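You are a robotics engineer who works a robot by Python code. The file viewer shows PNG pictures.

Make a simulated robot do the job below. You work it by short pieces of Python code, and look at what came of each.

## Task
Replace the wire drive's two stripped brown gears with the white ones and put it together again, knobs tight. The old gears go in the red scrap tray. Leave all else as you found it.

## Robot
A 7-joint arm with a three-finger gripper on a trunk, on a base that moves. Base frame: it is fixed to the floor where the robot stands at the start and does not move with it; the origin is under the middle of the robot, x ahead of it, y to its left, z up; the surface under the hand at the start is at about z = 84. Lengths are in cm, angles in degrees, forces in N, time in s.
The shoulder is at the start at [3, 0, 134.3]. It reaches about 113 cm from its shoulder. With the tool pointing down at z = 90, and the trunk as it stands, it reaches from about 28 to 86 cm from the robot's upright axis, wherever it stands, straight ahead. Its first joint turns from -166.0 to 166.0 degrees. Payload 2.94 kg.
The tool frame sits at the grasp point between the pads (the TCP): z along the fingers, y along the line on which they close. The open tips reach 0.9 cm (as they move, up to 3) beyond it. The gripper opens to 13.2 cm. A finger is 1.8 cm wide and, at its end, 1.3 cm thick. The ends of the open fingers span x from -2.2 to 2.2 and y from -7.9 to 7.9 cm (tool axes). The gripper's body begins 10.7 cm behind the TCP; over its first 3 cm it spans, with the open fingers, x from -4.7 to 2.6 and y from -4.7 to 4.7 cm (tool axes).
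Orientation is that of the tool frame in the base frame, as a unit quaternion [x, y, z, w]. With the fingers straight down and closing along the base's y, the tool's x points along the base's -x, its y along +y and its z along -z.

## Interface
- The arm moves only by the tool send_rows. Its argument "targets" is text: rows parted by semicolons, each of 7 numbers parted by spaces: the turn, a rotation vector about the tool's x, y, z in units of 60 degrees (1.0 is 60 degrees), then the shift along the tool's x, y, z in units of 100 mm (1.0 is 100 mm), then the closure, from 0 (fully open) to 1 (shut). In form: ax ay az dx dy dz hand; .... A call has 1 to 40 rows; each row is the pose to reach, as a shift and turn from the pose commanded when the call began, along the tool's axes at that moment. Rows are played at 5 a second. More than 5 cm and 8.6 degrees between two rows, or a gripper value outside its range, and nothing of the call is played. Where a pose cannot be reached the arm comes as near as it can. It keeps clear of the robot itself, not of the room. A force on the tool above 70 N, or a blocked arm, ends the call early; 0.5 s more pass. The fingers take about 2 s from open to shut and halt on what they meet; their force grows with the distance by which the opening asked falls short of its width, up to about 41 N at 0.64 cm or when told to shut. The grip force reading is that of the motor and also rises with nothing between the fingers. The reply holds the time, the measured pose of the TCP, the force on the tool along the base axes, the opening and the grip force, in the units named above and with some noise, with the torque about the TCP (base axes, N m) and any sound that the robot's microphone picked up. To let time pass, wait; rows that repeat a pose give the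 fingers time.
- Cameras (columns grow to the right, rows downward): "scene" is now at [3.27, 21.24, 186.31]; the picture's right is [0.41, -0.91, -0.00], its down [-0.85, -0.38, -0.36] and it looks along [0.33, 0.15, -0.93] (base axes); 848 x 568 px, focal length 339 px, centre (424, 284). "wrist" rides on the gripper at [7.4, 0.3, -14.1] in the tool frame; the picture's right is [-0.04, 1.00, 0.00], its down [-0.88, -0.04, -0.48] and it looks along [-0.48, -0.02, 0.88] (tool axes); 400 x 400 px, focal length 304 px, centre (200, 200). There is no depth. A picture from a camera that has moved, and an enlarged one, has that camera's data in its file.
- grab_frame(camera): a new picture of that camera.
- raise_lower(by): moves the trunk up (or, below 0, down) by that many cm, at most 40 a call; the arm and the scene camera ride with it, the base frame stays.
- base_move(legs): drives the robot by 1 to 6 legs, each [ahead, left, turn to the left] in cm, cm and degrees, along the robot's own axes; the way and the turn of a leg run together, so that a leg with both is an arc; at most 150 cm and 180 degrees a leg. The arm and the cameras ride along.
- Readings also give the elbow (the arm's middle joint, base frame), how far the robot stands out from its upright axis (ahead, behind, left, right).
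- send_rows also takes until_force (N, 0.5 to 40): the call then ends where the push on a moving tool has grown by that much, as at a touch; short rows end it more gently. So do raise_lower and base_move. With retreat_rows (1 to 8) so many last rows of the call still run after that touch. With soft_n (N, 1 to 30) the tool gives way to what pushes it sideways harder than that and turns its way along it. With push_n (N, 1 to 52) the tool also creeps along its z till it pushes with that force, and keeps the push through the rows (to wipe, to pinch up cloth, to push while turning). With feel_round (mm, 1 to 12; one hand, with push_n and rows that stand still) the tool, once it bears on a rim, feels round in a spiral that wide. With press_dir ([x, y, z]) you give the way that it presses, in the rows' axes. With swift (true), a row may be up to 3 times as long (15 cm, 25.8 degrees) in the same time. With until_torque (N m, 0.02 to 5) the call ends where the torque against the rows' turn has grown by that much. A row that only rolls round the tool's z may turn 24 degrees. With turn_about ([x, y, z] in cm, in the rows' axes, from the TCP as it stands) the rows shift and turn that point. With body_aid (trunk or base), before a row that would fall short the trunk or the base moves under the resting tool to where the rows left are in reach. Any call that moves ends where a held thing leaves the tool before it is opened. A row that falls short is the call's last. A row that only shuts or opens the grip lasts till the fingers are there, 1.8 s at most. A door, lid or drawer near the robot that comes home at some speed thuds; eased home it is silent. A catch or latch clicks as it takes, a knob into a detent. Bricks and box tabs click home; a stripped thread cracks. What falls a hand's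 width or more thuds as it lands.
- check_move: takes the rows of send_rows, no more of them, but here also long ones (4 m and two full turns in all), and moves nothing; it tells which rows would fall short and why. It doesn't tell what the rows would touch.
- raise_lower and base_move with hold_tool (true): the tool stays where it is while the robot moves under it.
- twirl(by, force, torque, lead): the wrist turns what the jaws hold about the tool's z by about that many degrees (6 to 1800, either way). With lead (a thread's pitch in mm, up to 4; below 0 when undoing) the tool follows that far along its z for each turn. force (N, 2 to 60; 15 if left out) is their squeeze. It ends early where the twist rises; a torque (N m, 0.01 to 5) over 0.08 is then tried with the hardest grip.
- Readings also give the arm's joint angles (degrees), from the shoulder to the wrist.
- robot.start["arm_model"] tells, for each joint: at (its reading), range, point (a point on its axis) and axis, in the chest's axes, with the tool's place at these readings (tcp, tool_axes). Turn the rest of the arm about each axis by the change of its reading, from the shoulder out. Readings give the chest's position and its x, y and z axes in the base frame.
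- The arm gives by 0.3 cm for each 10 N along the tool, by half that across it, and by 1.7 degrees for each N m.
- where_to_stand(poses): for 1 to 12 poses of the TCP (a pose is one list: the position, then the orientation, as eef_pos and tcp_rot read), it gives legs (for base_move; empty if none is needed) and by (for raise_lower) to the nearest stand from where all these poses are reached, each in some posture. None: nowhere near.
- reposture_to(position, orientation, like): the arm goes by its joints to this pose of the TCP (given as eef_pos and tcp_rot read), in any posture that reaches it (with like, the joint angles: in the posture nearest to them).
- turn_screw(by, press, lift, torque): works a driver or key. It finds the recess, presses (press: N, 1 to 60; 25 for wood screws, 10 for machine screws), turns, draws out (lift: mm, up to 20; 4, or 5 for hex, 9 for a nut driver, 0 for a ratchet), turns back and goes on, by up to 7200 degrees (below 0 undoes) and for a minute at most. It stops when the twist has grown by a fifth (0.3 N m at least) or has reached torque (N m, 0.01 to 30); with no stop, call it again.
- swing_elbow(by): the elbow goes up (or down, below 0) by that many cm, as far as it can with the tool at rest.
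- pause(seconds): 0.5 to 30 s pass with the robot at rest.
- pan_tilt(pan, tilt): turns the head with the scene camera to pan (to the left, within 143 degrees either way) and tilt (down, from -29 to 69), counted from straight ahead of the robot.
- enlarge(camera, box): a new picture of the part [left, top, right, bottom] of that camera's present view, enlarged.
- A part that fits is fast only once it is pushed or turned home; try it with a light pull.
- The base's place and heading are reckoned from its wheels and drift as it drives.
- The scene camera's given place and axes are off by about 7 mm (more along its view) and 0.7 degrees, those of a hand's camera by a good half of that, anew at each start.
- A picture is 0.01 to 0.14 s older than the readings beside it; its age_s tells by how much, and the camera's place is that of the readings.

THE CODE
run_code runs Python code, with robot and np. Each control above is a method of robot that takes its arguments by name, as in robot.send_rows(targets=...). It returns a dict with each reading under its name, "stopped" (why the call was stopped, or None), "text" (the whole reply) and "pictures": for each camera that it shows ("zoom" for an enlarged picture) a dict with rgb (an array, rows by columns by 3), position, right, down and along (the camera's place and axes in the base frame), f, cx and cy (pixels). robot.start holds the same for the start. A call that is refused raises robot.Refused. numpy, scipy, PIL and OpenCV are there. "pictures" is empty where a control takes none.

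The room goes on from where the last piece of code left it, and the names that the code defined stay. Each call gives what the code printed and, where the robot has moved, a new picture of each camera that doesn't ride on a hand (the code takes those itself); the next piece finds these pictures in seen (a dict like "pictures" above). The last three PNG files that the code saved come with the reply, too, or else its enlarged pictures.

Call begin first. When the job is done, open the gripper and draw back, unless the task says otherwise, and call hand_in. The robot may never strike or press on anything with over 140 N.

Request:
begin()

```text
The code runs in /workdir/runs/start0.
time_s: 0.0
eef_pos: [43.63, -30.97, 112.54]
tcp_rot: [0.0, 1.0, 0.001, -0.001]
force: [-0.3, 0.0, -0.7]
torque: [-0.01, 0.0, 0.0]
grip_width: 13.21
finger_force: 0.1
joint angles: [37.4, 10.6, 31.6, 100.5, 0.1, 37.2, -37.5]
elbow: [20.64, -13.41, 169.96]
trunk travel left (down, up): [-40.7, 13.3]
robot x, y, heading: [-0.39, 0.1, 0.1]
stands out: [50.3, 27.0, 29.6, 39.7]
chest position: [0.49, -0.22, 134.11]
chest axes: [[1.0, 0.0, -0.0036], [0.0, 1.0, 0.0013], [0.0036, -0.0013, 1.0]]
head pan, tilt: [24.0, 68.8]
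at 0 s; pictures: scene
```

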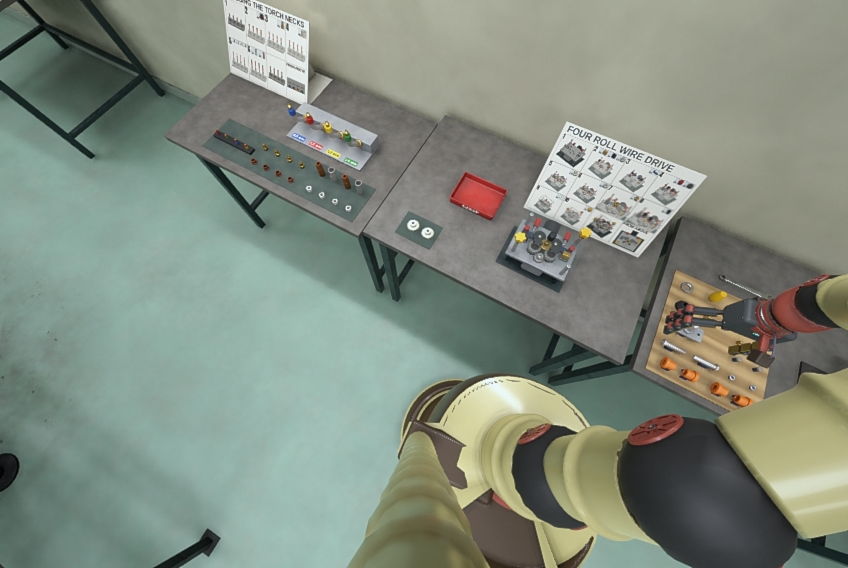

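```python
print(robot.start.keys())
print(robot.start['arm_model'])
from PIL import Image
def save(p,name):
    Image.fromarray(p['rgb']).save(name)
r=robot.enlarge(camera='scene',box=[515,110,715,260]); save(r['pictures']['zoom'],'a.png')
print({k:v for k,v in r['pictures']['zoom'].items() if k!='rgb'}, r['pictures']['zoom']['rgb'].shape)
r=robot.enlarge(camera='scene',box=[485,200,605,300]); save(r['pictures']['zoom'],'b.png')
r=robot.grab_frame(camera='wrist'); save(r['pictures']['wrist'],'c.png')
print({k:v for k,v in r['pictures']['wrist'].items() if k!='rgb'})
```

```text
dict_keys(['stopped', 'text', 'time_s', 'eef_pos', 'tcp_rot', 'force', 'torque', 'grip_width', 'finger_force', 'joint angles', 'elbow', 'trunk travel left (down, up)', 'robot x, y, heading', 'stands out', 'chest position', 'chest axes', 'head pan, tilt', 'pictures', 'arm_model'])
{'at': [37.39, 10.63, 31.57, 100.51, 0.11, 37.16, -37.48], 'range': [[-164.0, 164.0], [-84.0, 118.0], [-26.0, 95.0], [2.0, 147.0], [-164.0, 164.0], [-115.0, 115.0], [-172.0, 172.0]], 'point': [[2.58, 0.16, -17.68], [2.52, 0.18, 0.12], [5.72, -2.3, 22.11], [20.05, -13.27, 35.95], [29.07, -20.14, 27.99], [42.66, -30.5, 5.72], [42.7, -30.51, -1.28]], 'axis': [[0.0036, -0.0013, -1.0], [0.6072, 0.7946, 0.0011], [0.6072, 0.7946, 0.0011], [0.6072, 0.7946, 0.0011], [0.4842, -0.3689, -0.7934], [0.6084, 0.7936, 0.0023], [0.0061, -0.0017, -1.0]], 'slides': [False, False, False, False, False, False, False], 'tcp': [42.82, -30.55, -21.08], 'tool_axes': [[-1.0, 0.0, -0.0061], [0.0, 1.0, -0.0017], [0.0061, -0.0017, -1.0]]}
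{'position': array([  3.27,  21.24, 186.31]), 'right': array([ 0.4065, -0.9136, -0.0027]), 'down': array([-0.8528, -0.3784, -0.3598]), 'along': array([ 0.3277,  0.1486, -0.933 ]), 'f': 1283.8, 'cx': -299.3, 'cy': 658.9, 'age_s': 0.043} (568, 848, 3)
{'position': array([ 36.33, -30.7 , 126.73]), 'right': array([4.270e-02, 9.991e-01, 6.000e-04]), 'down': array([ 0.8792, -0.038 ,  0.4749]), 'along': array([ 0.4745, -0.0197, -0.88  ]), 'f': 304.0, 'cx': 200.0, 'cy': 200.0, 'age_s': 0.028}
at 0 s; pictures: a.png, b.png, c.png
```

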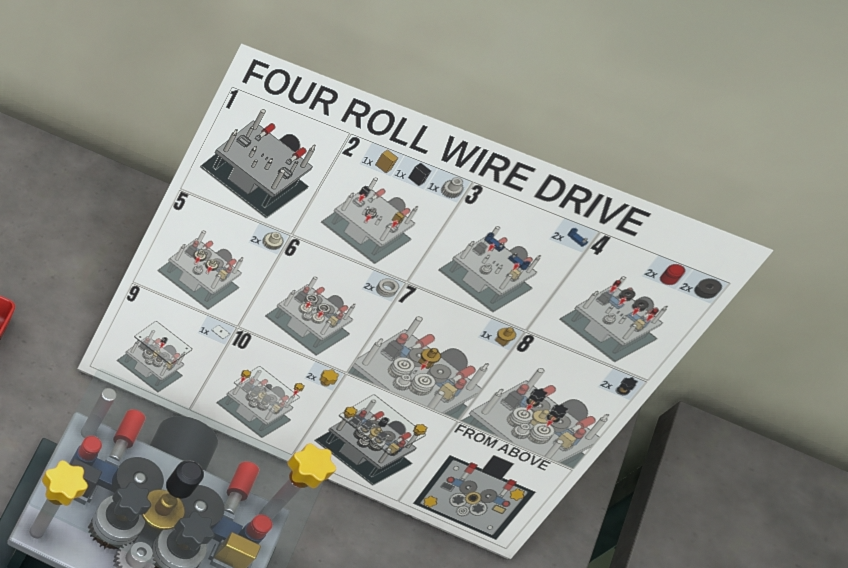

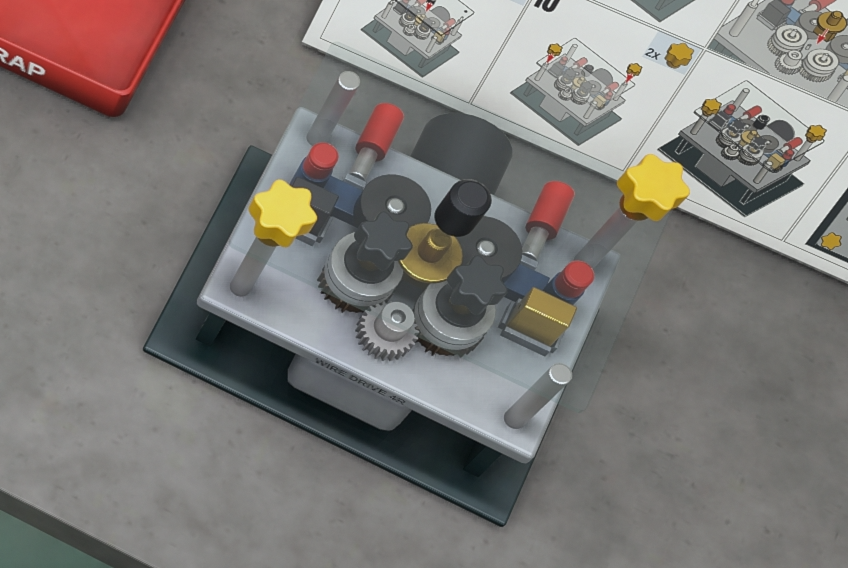

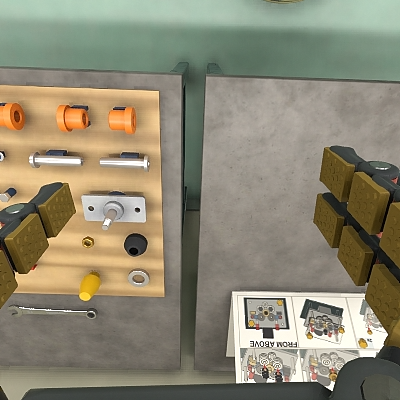

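```python
def zoom(box,name,cam='scene'):
    r=robot.enlarge(camera=cam,box=box); p=r['pictures']['zoom']; save(p,name); return p
zoom([545,130,635,190],'a.png')
zoom([610,150,700,210],'b.png')
zoom([525,165,615,225],'c.png')
```

```text
at 0 s; pictures: a.png, b.png, c.png
```

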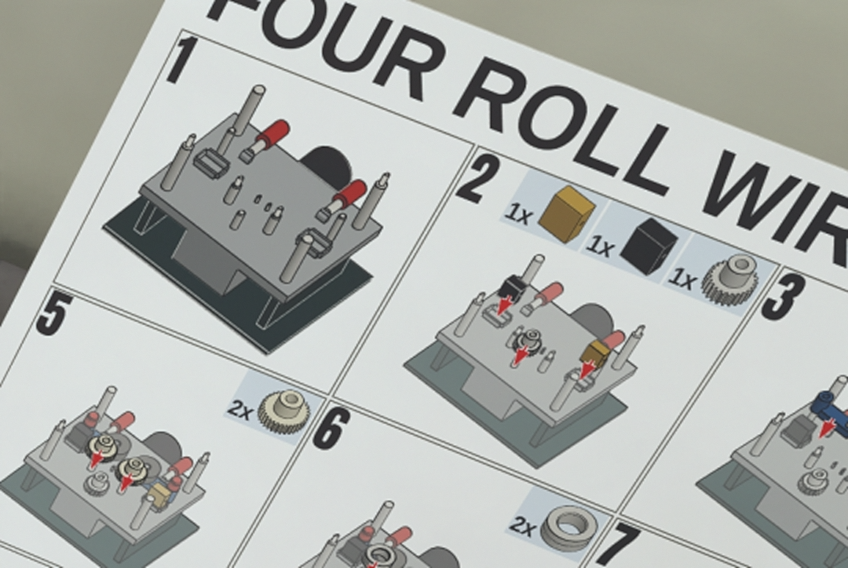

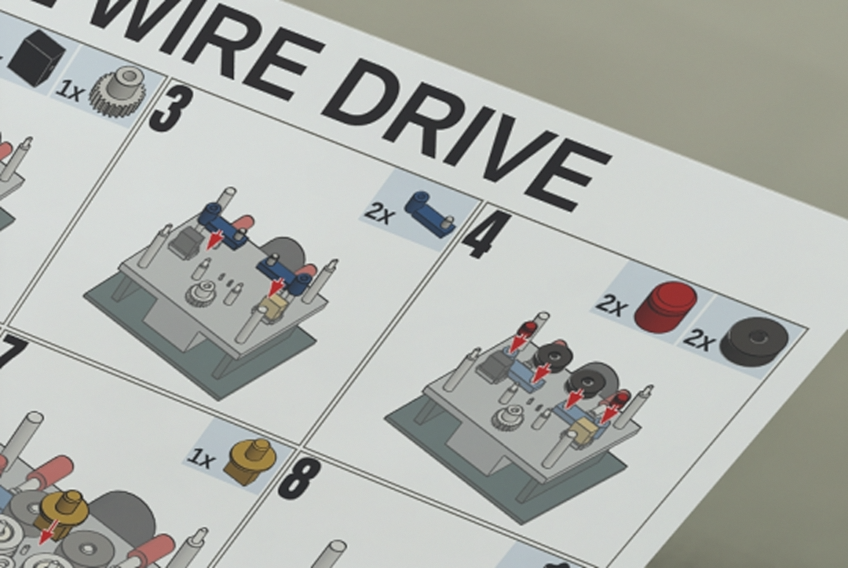

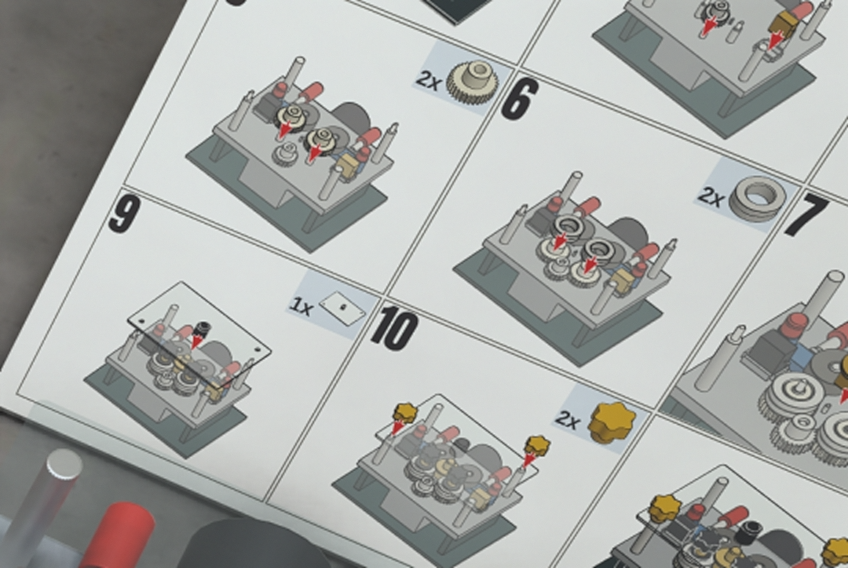

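```python
zoom([585,185,675,245],'a.png')
zoom([385,160,520,255],'b.png')
zoom([505,210,595,275],'c.png')
```

```text
at 0 s; pictures: a.png, b.png, c.png
```

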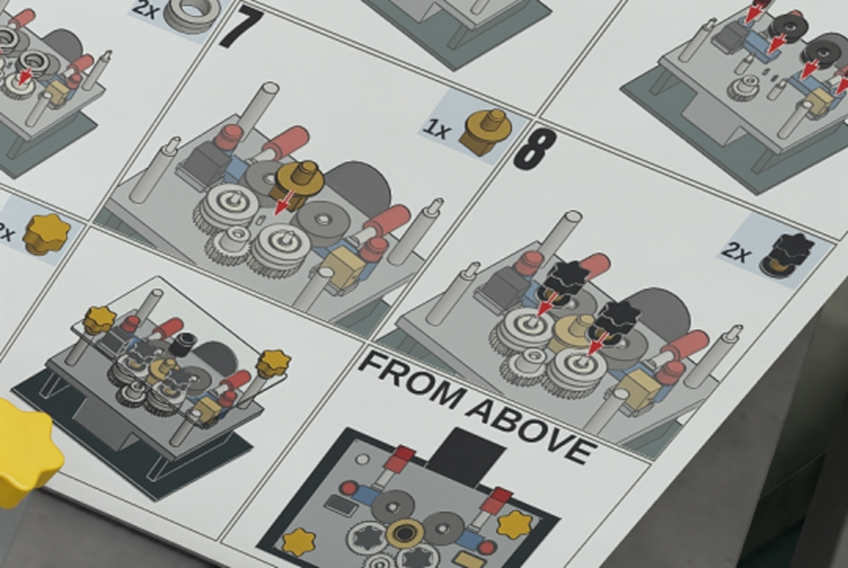

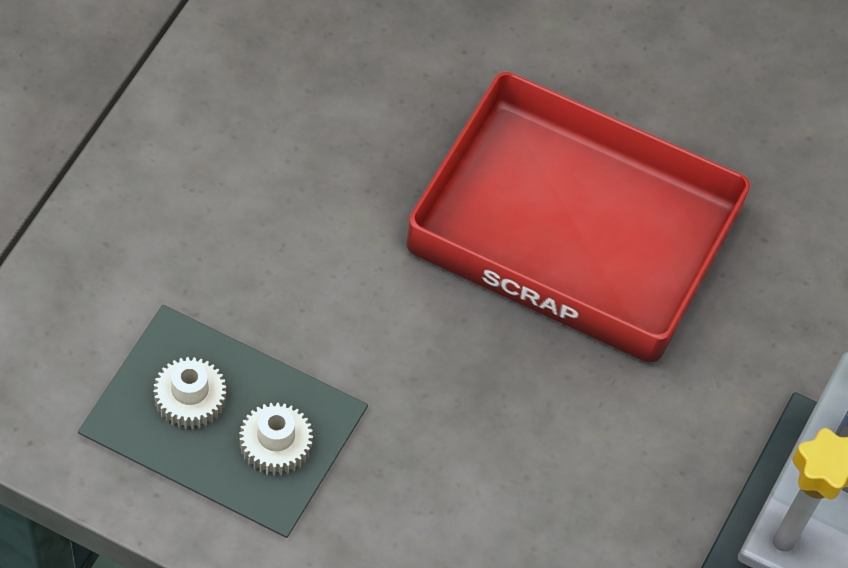

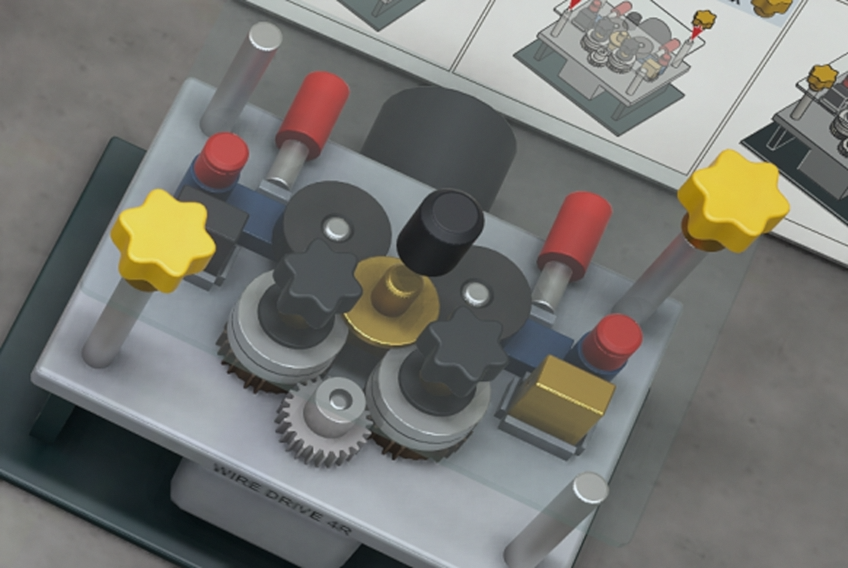

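```python
import time, cv2, pickle
from scipy.spatial.transform import Rotation as Rot
np.set_printoptions(precision=2,suppress=True,linewidth=160)
def ray(p,u,v):
    d=np.array(p['along'])+np.array(p['right'])*(u-p['cx'])/p['f']+np.array(p['down'])*(v-p['cy'])/p['f']
    return np.array(p['position']),d/np.linalg.norm(d)
def onz(p,u,v,z):
    o,d=ray(p,u,v); return o+d*(z-o[2])/d[2]
def proj(p,X):
    d=np.array(X)-p['position']; z=d@p['along']
    return np.array([p['cx']+p['f']*(d@p['right'])/z,p['cy']+p['f']*(d@p['down'])/z])
def tri(obs):
    A=np.zeros((3,3));b=np.zeros(3)
    for p,u,v in obs:
        o,d=ray(p,u,v);M=np.eye(3)-np.outer(d,d);A+=M;b+=M@o
    X=np.linalg.solve(A,b)
    return X,[np.round(proj(p,X)-[u,v],1) for p,u,v in obs]
S0=robot.start['pictures']['scene']
for n,(u,v,z) in dict(g1=(413,223,86),g2=(428,231,86),tray=(478,195,84),b1=(497,261,84),b2=(558,292,84),b3=(516,226,84),tabFL=(364,233,84),tabFR=(622,363,84),tabBL=(447,116,84),tabBR=(678,215,84),postL=(525,207,84),postR=(638,258,84),y1=(521,237,100),y2=(585,233,100)).items():
    print(n,onz(S0,u,v,z))
print(robot.start['text'])
```

```text
g1 [57.34 49.7  86.  ]
g2 [56.56 43.78 86.  ]
tray [78.43 33.73 84.  ]
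b1 [56.51 18.71 84.  ]
b2 [54.1 -2.8 84. ]
b3 [71.77 17.18 84.  ]
tabFL [48.   64.01 84.  ]
tabFR [ 40.08 -26.3   84.  ]
tabBL [108.7   58.39  84.  ]
tabBR [ 98.94 -33.24  84.  ]
postL [80.42 16.72 84.  ]
postR [ 76.55 -23.77  84.  ]
y1 [ 58.17  15.35 100.  ]
y2 [ 66.92  -1.15 100.  ]
time_s: 0.0
eef_pos: [43.63, -30.97, 112.54]
tcp_rot: [0.0, 1.0, 0.001, -0.001]
force: [-0.3, 0.0, -0.7]
torque: [-0.01, 0.0, 0.0]
grip_width: 13.21
finger_force: 0.1
joint angles: [37.4, 10.6, 31.6, 100.5, 0.1, 37.2, -37.5]
elbow: [20.64, -13.41, 169.96]
trunk travel left (down, up): [-40.7, 13.3]
robot x, y, heading: [-0.39, 0.1, 0.1]
stands out: [50.3, 27.0, 29.6, 39.7]
chest position: [0.49, -0.22, 134.11]
chest axes: [[1.0, 0.0, -0.0036], [0.0, 1.0, 0.0013], [0.0036, -0.0013, 1.0]]
head pan, tilt: [24.0, 68.8]
at 0 s; pictures: none, as the robot has not moved
```

```python
ST={'r':robot.start,'grip':0.0}
def upd(r):
    if 'eef_pos' in r: ST['r']=r
    return r
def pos(): return np.array(ST['r']['eef_pos'],float)
def rot(): return Rot.from_quat(ST['r']['tcp_rot'])
R0=Rot.from_quat([0,1,0,0])
def RZ(yaw,tilt=0):
    # yaw about base z from the default; tilt about tool y
    return Rot.from_euler('z',yaw,degrees=True)*R0*Rot.from_euler('y',tilt,degrees=True)
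def show(r=None):
    r=r or ST['r']
    Rr=Rot.from_quat(r['tcp_rot']); e=(Rr*R0.inv()).as_euler('zyx',degrees=True)
    print('t',r['time_s'],'pos',r['eef_pos'],'yaw/pitch/roll',np.round(e,1),'F',r['force'],'T',r['torque'],'w',r['grip_width'],'ff',r['finger_force'],'stop',r['stopped'])
def rows_to(P,R,g,step=3.0,astep=7.0,p0=None,r0=None,hold=0):
    p0=pos() if p0 is None else p0; r0=rot() if r0 is None else r0
    dl=r0.inv().apply(np.array(P,float)-p0); rv=(r0.inv()*R).as_rotvec(degrees=True)
    n=int(max(1,np.ceil(np.linalg.norm(dl)/step),np.ceil(np.linalg.norm(rv)/astep)))
    rows=[np.r_[rv*k/n/60,dl*k/n/10,g] for k in range(1,n+1)]
    rows+= [rows[-1]]*hold
    return rows
def fmt(rows): return '; '.join(' '.join('%.5f'%x for x in r) for r in rows)
def send(rows,**kw):
    return upd(robot.send_rows(targets=fmt(rows),**kw))
def goto(P,R=None,g=None,step=3.0,astep=7.0,hold=1,**kw):
    if g is not None: ST['grip']=g
    R=R or rot()
    rows=rows_to(P,R,ST['grip'],step,astep,hold=hold)
    assert len(rows)<=40,len(rows)
    r=send(rows,**kw)
    if r['stopped']: print('STOPPED',r['stopped'])
    return r
def wrist(name=None):
    r=robot.grab_frame(camera='wrist'); p=r['pictures']['wrist']
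    if name: save(p,name)
    return p
r=goto([52,-10,118],RZ(0)); show()
r=goto([60,8,118],RZ(0)); show(); print(r['text'])
w=wrist('a.png')
z=zoom([80,80,320,320],'b.png','wrist'); print(z['rgb'].shape)
```

```text
t 3.1 pos [51.56, -9.81, 118.2] yaw/pitch/roll [ 0.   0.1 -0. ] F [-0.9, -0.9, 0.1] T [0.01, -0.03, -0.01] w 13.21 ff 0.0 stop None
t 5.5 pos [60.29, 8.28, 117.95] yaw/pitch/roll [ 0.   0.  -0.1] F [0.5, 0.6, 0.3] T [-0.01, 0.01, 0.02] w 13.21 ff 0.2 stop None
time_s: 5.5
eef_pos: [60.29, 8.28, 117.95]
tcp_rot: [0.0, 1.0, -0.001, 0.0]
force: [0.5, 0.6, 0.3]
torque: [-0.01, 0.01, 0.02]
grip_width: 13.21
finger_force: 0.2
joint angles: [-8.1, 15.1, 26.4, 90.8, -0.1, 47.3, 8.2]
elbow: [26.39, 3.17, 170.09]
joints allow a turn about the tool's z of: [160.0, -180.0]
trunk travel left (down, up): [-40.7, 13.3]
robot x, y, heading: [-0.39, 0.1, 0.1]
stands out: [65.9, 27.0, 30.2, 27.0]
chest position: [0.53, 0.17, 134.22]
chest axes: [[1.0, 0.0001, -0.005], [-0.0001, 1.0, -0.0018], [0.005, 0.0018, 1.0]]
head pan, tilt: [24.0, 68.8]
(400, 400, 3)
at 6 s; pictures: scene, a.png, b.png
```

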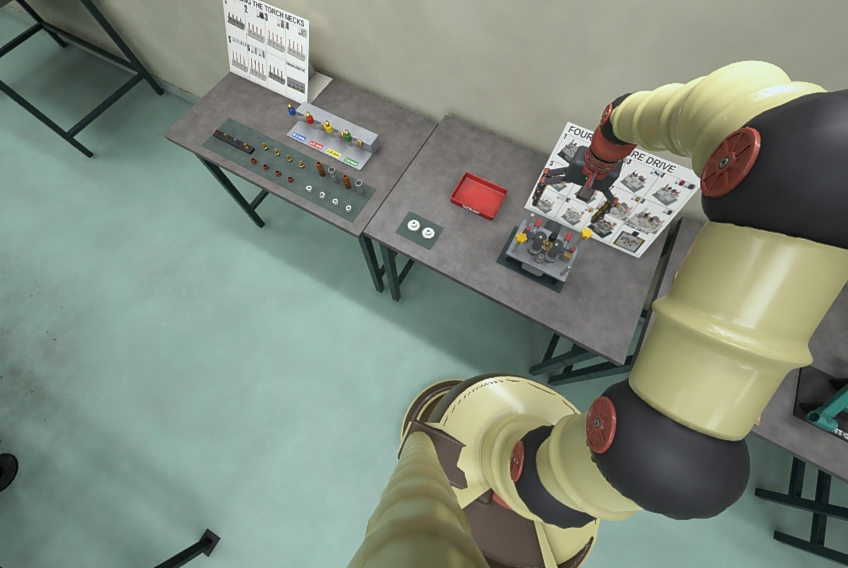

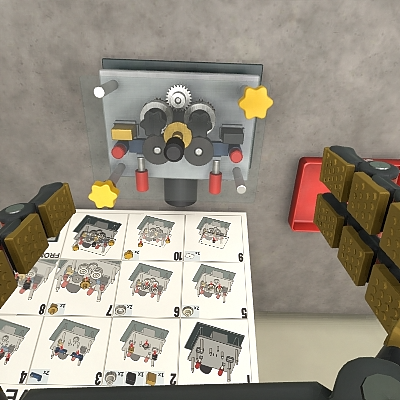

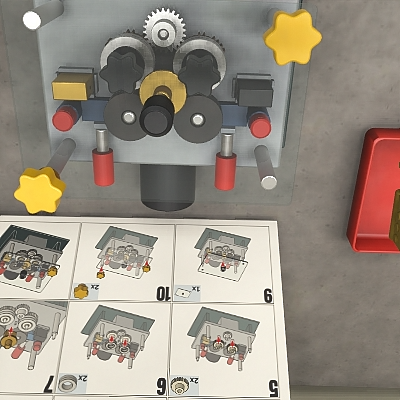

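```python
def mosaic(box,n=(2,2),name=None,cam='wrist',flip=False):
    l,t,r_,b=box; nx,ny=n; dx=(r_-l)/nx; dy=(b-t)/ny
    rowsI=[];p0=None
    for j in range(ny):
        row=[]
        for i in range(nx):
            p=robot.enlarge(camera=cam,box=[l+i*dx,t+j*dy,l+(i+1)*dx,t+(j+1)*dy])['pictures']['zoom']
            if p0 is None: p0=dict(p)
            row.append(p['rgb'])
        rowsI.append(np.hstack(row))
    p0['rgb']=np.vstack(rowsI)
    p0['tcp']=pos(); p0['R']=rot()
    if flip: p0=flipped(p0)
    if name: save(p0,name)
    return p0
def flipped(p):
    q=dict(p); h,w=p['rgb'].shape[:2]
    q['rgb']=np.ascontiguousarray(p['rgb'][::-1,::-1]); q['right']=-p['right']; q['down']=-p['down']; q['cx']=w-p['cx']; q['cy']=h-p['cy']
    return q
M1=mosaic([80,40,290,250],(3,3),'a.png',flip=True)
print({k:v for k,v in M1.items() if k!='rgb'})
P1=mosaic([0,200,270,380],(3,2),'b.png',flip=True)
```

```text
{'position': array([ 52.9 ,   8.38, 132.01]), 'right': array([-0.04, -1.  ,  0.  ]), 'down': array([-0.88,  0.04, -0.48]), 'along': array([ 0.48, -0.02, -0.88]), 'f': 1737.1, 'cx': 514.3, 'cy': 285.70000000000005, 'age_s': 0.026, 'tcp': array([ 60.29,   8.28, 117.95]), 'R': Rotation.from_matrix(array([[-1.,  0.,  0.],
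                            [ 0.,  1., -0.],
                            [-0., -0., -1.]]))}
at 6 s; pictures: a.png, b.png
```

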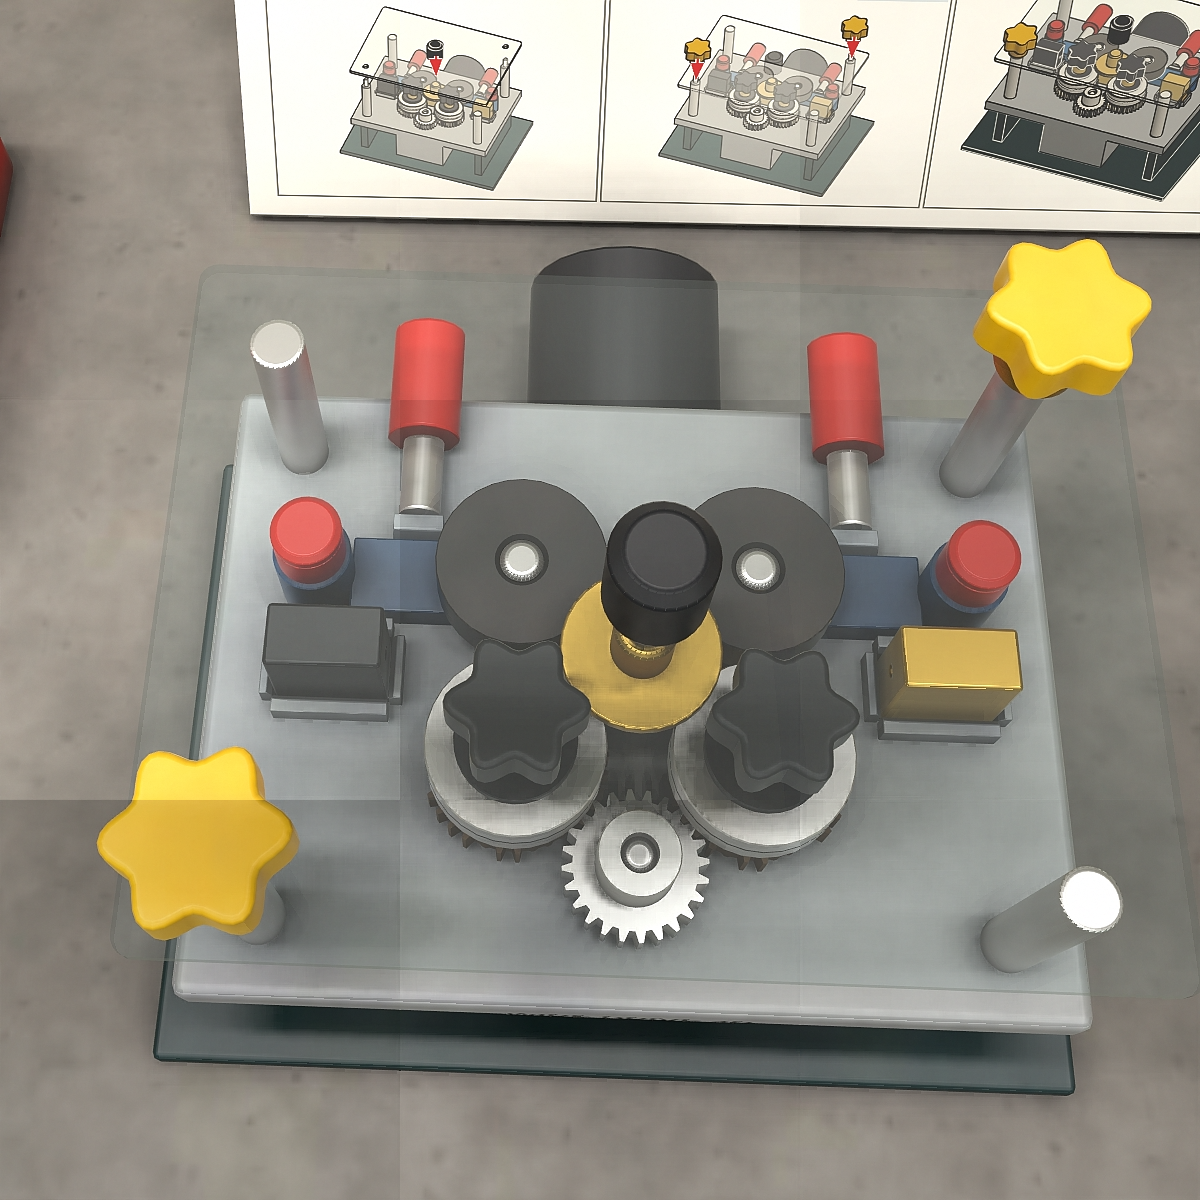

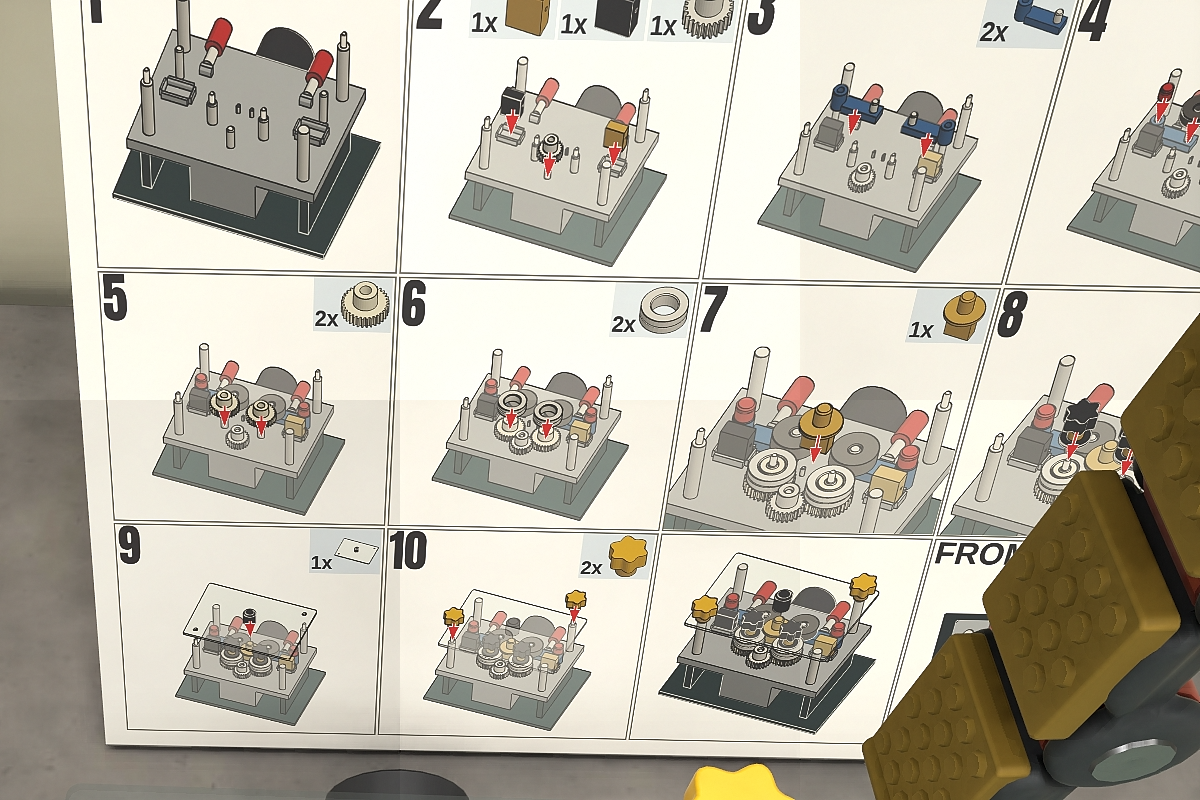

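```python
p=mosaic([170,315,250,395],(2,2),'a.png',flip=True)
p=mosaic([40,250,130,325],(2,2),'b.png',flip=True)
p=mosaic([110,255,250,325],(4,2),'c.png',flip=True)
```

```text
at 6 s; pictures: a.png, b.png, c.png
```

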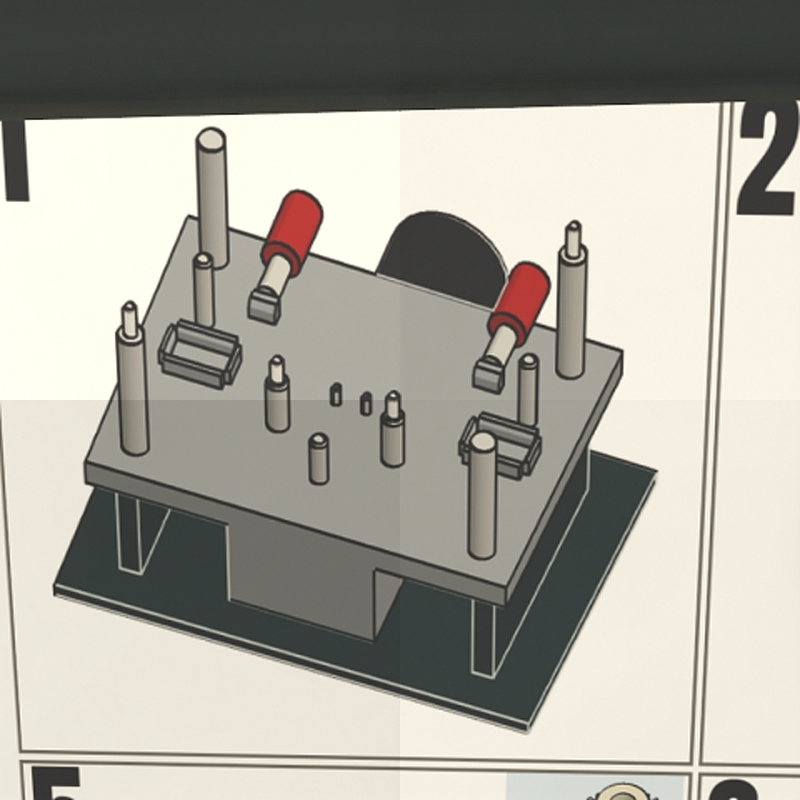

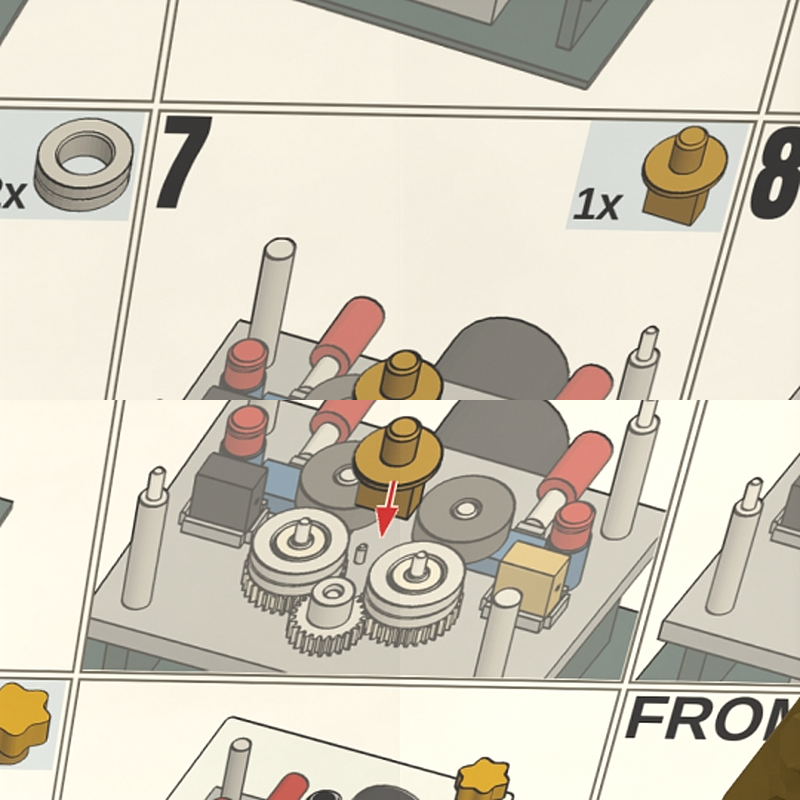

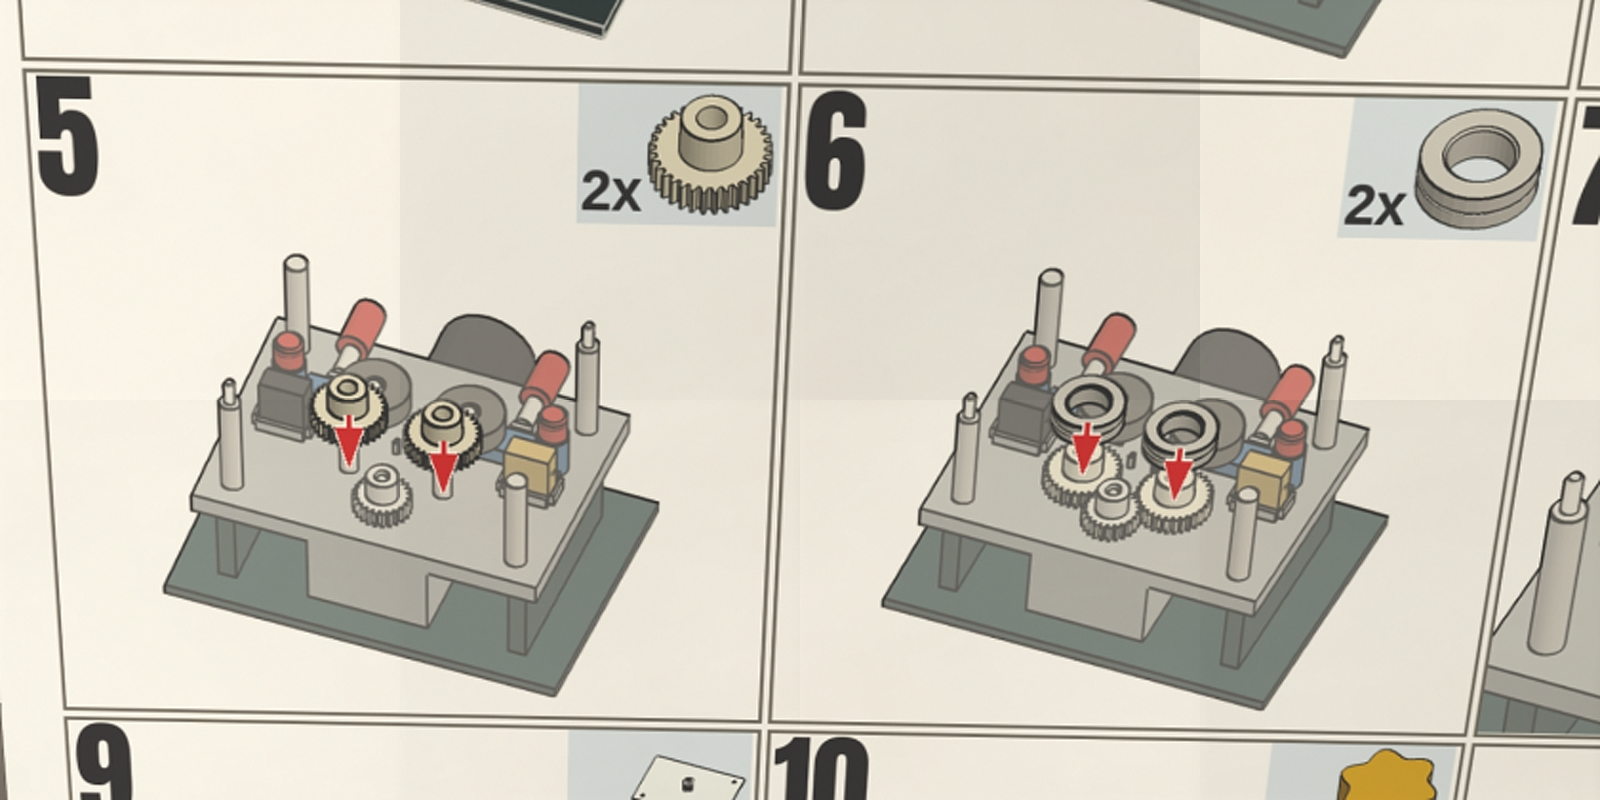

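```python
AL=np.array([-0.48,-0.02,0.877]); CAMT=np.array([7.4,0.3,-14.1])
def viewpose(C,R,d):
    return np.array(C)-d*R.apply(AL)-R.apply(CAMT)
V={}
C=np.array([63,7.5,96])
for yaw in (0,60,120):
    R=RZ(yaw); P=viewpose(C,R,36); 
    goto(P,R,hold=3); robot.pause(seconds=0.5); upd(robot.pause(seconds=0.5)); show()
    V[yaw]=mosaic([80,80,320,320],(3,3),'v%d.png'%yaw,flip=True)
```

```text
t 7.8 pos [53.27, 7.64, 113.39] yaw/pitch/roll [ 0.   0.  -0.1] F [0.0, -0.2, 0.5] T [-0.03, 0.01, -0.01] w 13.21 ff 0.0 stop None
t 11.3 pos [57.58, -0.73, 113.74] yaw/pitch/roll [60.  -0.1  0.2] F [0.4, 0.0, -0.2] T [0.01, -0.02, -0.01] w 13.21 ff 0.0 stop None
t 14.9 pos [67.6, -1.33, 113.39] yaw/pitch/roll [119.9   0.1  -0.2] F [0.0, -0.2, 0.3] T [0.02, 0.0, 0.0] w 13.21 ff 0.0 stop None
at 15 s; pictures: scene, v0.png, v60.png, v120.png
```

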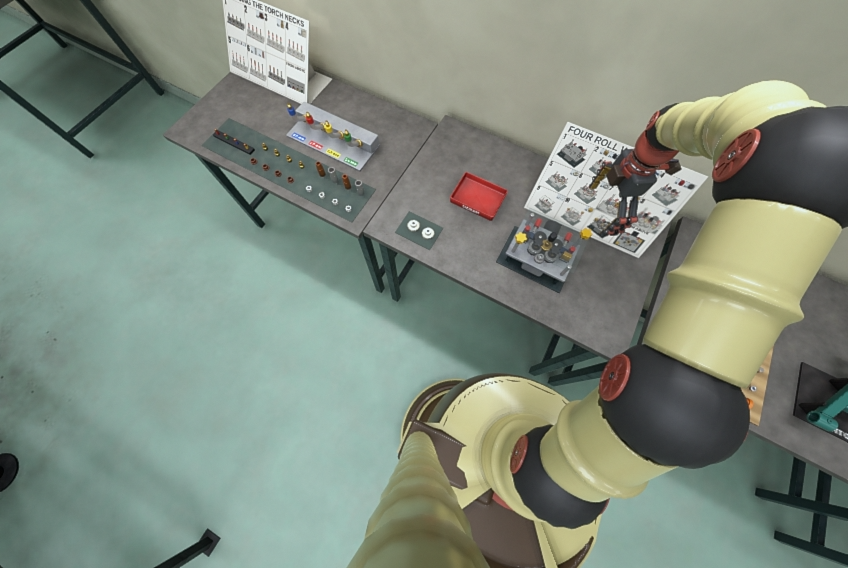

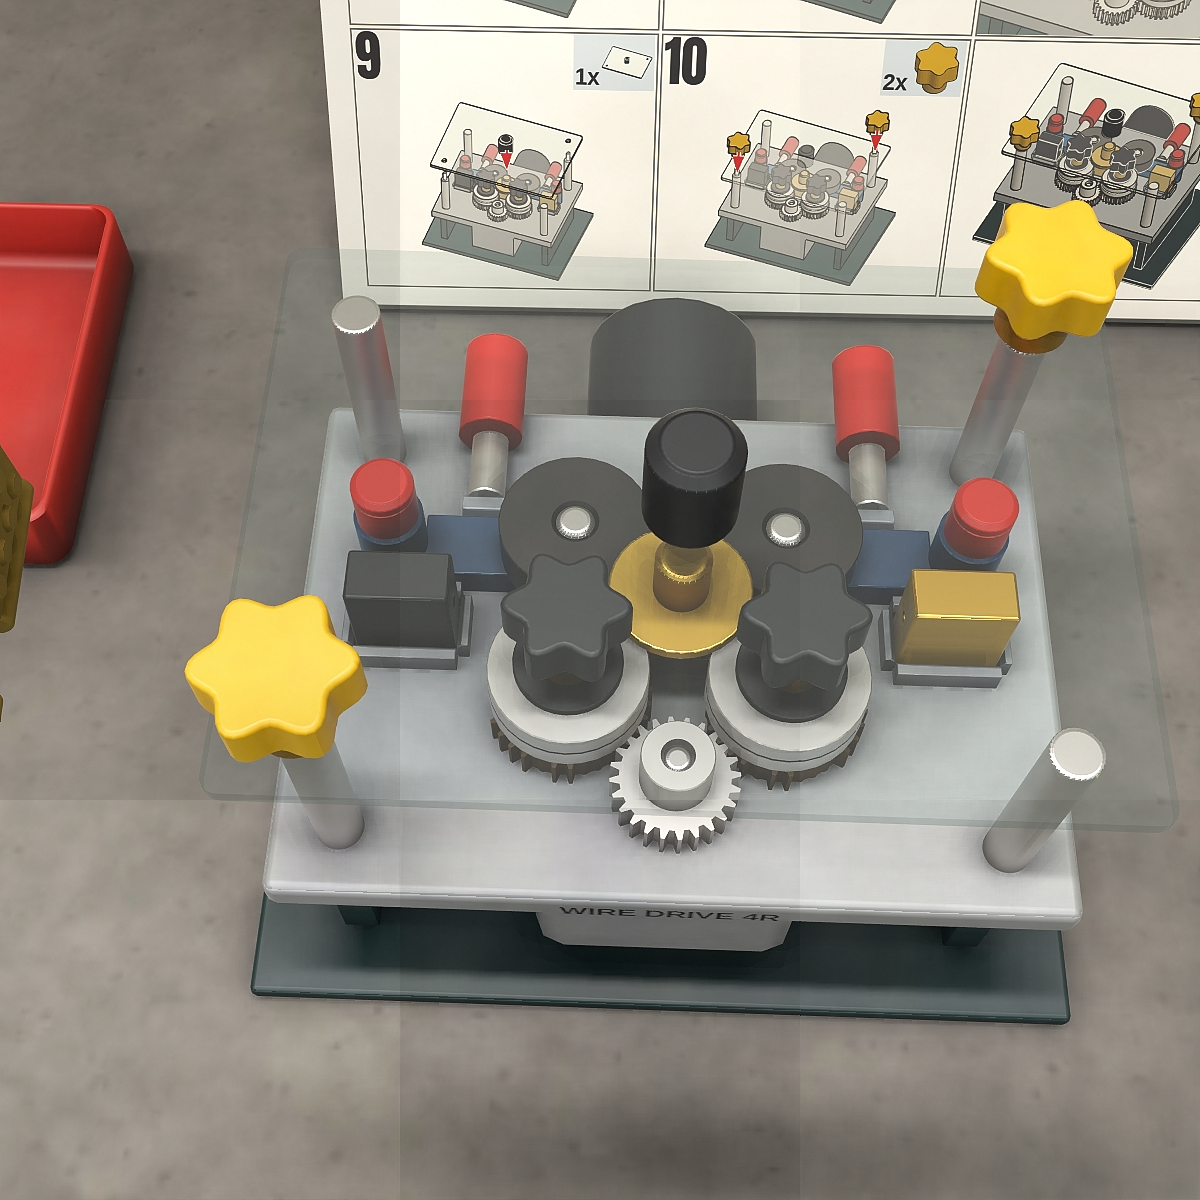

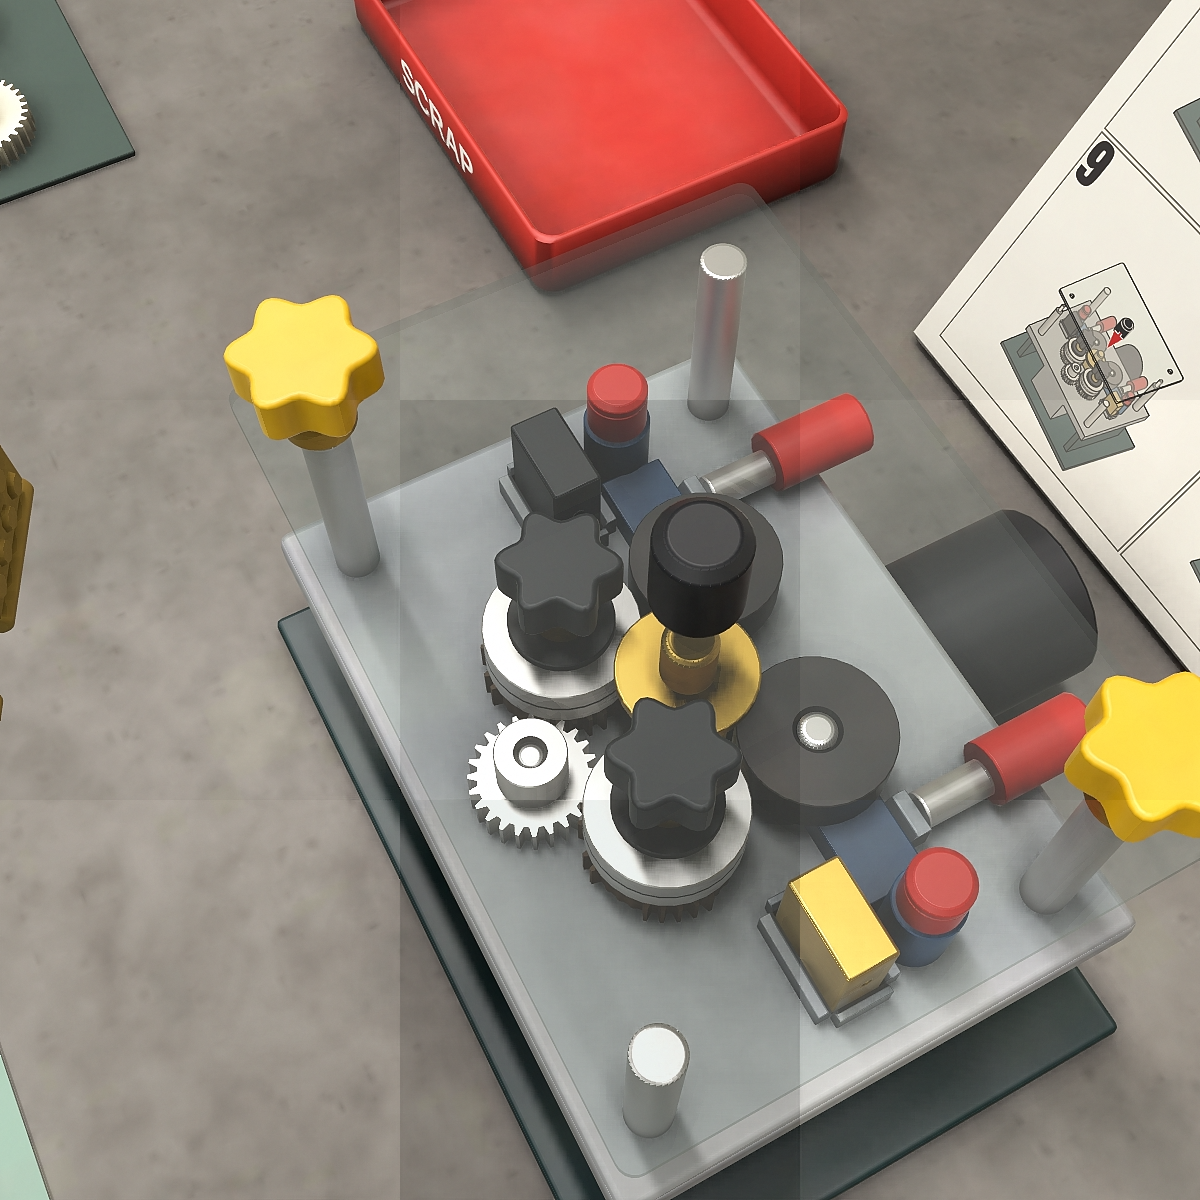

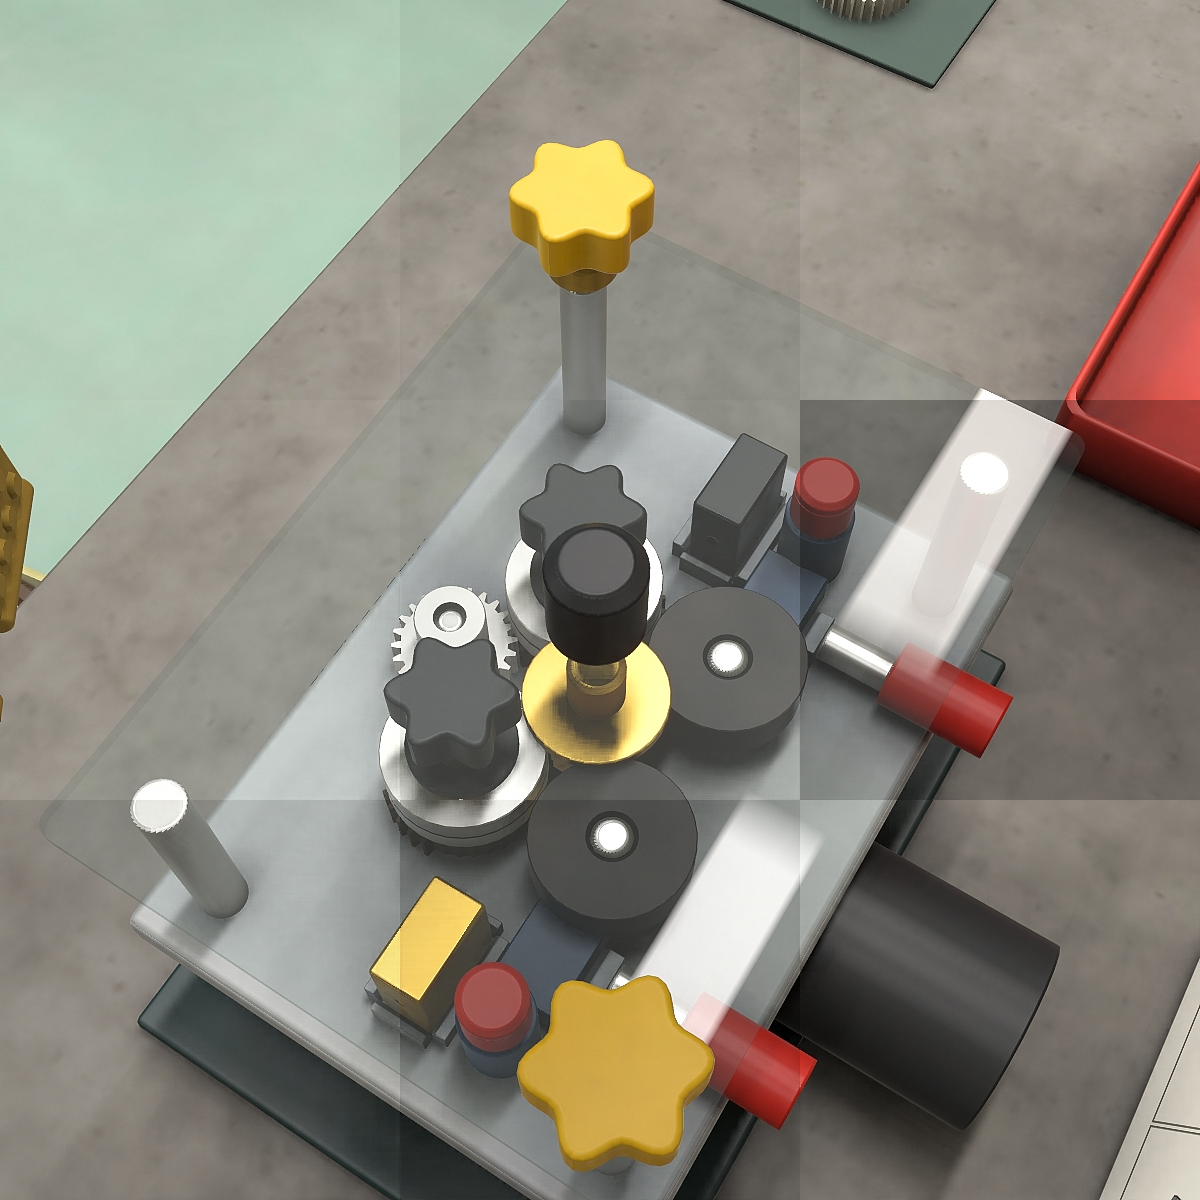

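```python
goto(viewpose(C,RZ(30),38),RZ(30))
for yaw in (-60,-120):
    R=RZ(yaw); P=viewpose(C,R,36); 
    goto(P,R,hold=3); upd(robot.pause(seconds=1)); show()
    V[yaw]=mosaic([80,80,320,320],(3,3),'v%d.png'%yaw,flip=True)
ps=[]
for i in range(8):
    r=upd(robot.pause(seconds=0.5)); ps.append(r['eef_pos']+r['tcp_rot']+r['force'])
print(np.array2string(np.array(ps),precision=4))
```

```text
t 22.5 pos [58.43, 16.23, 113.58] yaw/pitch/roll [-60.2   0.2  -0. ] F [0.1, -0.3, 0.4] T [0.0, 0.0, 0.01] w 13.21 ff 0.0 stop None
t 26.0 pos [68.26, 15.69, 113.38] yaw/pitch/roll [-120.     0.1    0.1] F [0.6, -0.1, -0.4] T [-0.02, 0.0, -0.02] w 13.21 ff 0.0 stop None
[[ 68.26   15.69  113.38    0.866   0.5     0.     -0.001   0.4    -0.2     0.9  ]
 [ 68.26   15.69  113.38    0.866   0.5     0.     -0.001  -0.4    -0.8     0.   ]
 [ 68.26   15.69  113.38    0.866   0.5     0.     -0.001   0.5    -0.5     0.1  ]
 [ 68.27   15.69  113.38    0.866   0.5     0.     -0.001   0.3     0.7     0.5  ]
 [ 68.26   15.69  113.38    0.866   0.5     0.     -0.001   0.3    -0.9     0.1  ]
 [ 68.27   15.69  113.38    0.866   0.5     0.     -0.001   0.1    -0.1    -0.1  ]
 [ 68.27   15.69  113.38    0.866   0.5     0.     -0.001   0.1     0.6    -0.3  ]
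 [ 68.26   15.69  113.38    0.866   0.5     0.     -0.001  -0.1     0.5    -0.4  ]]
at 30 s; pictures: scene, v-60.png, v-120.png
```

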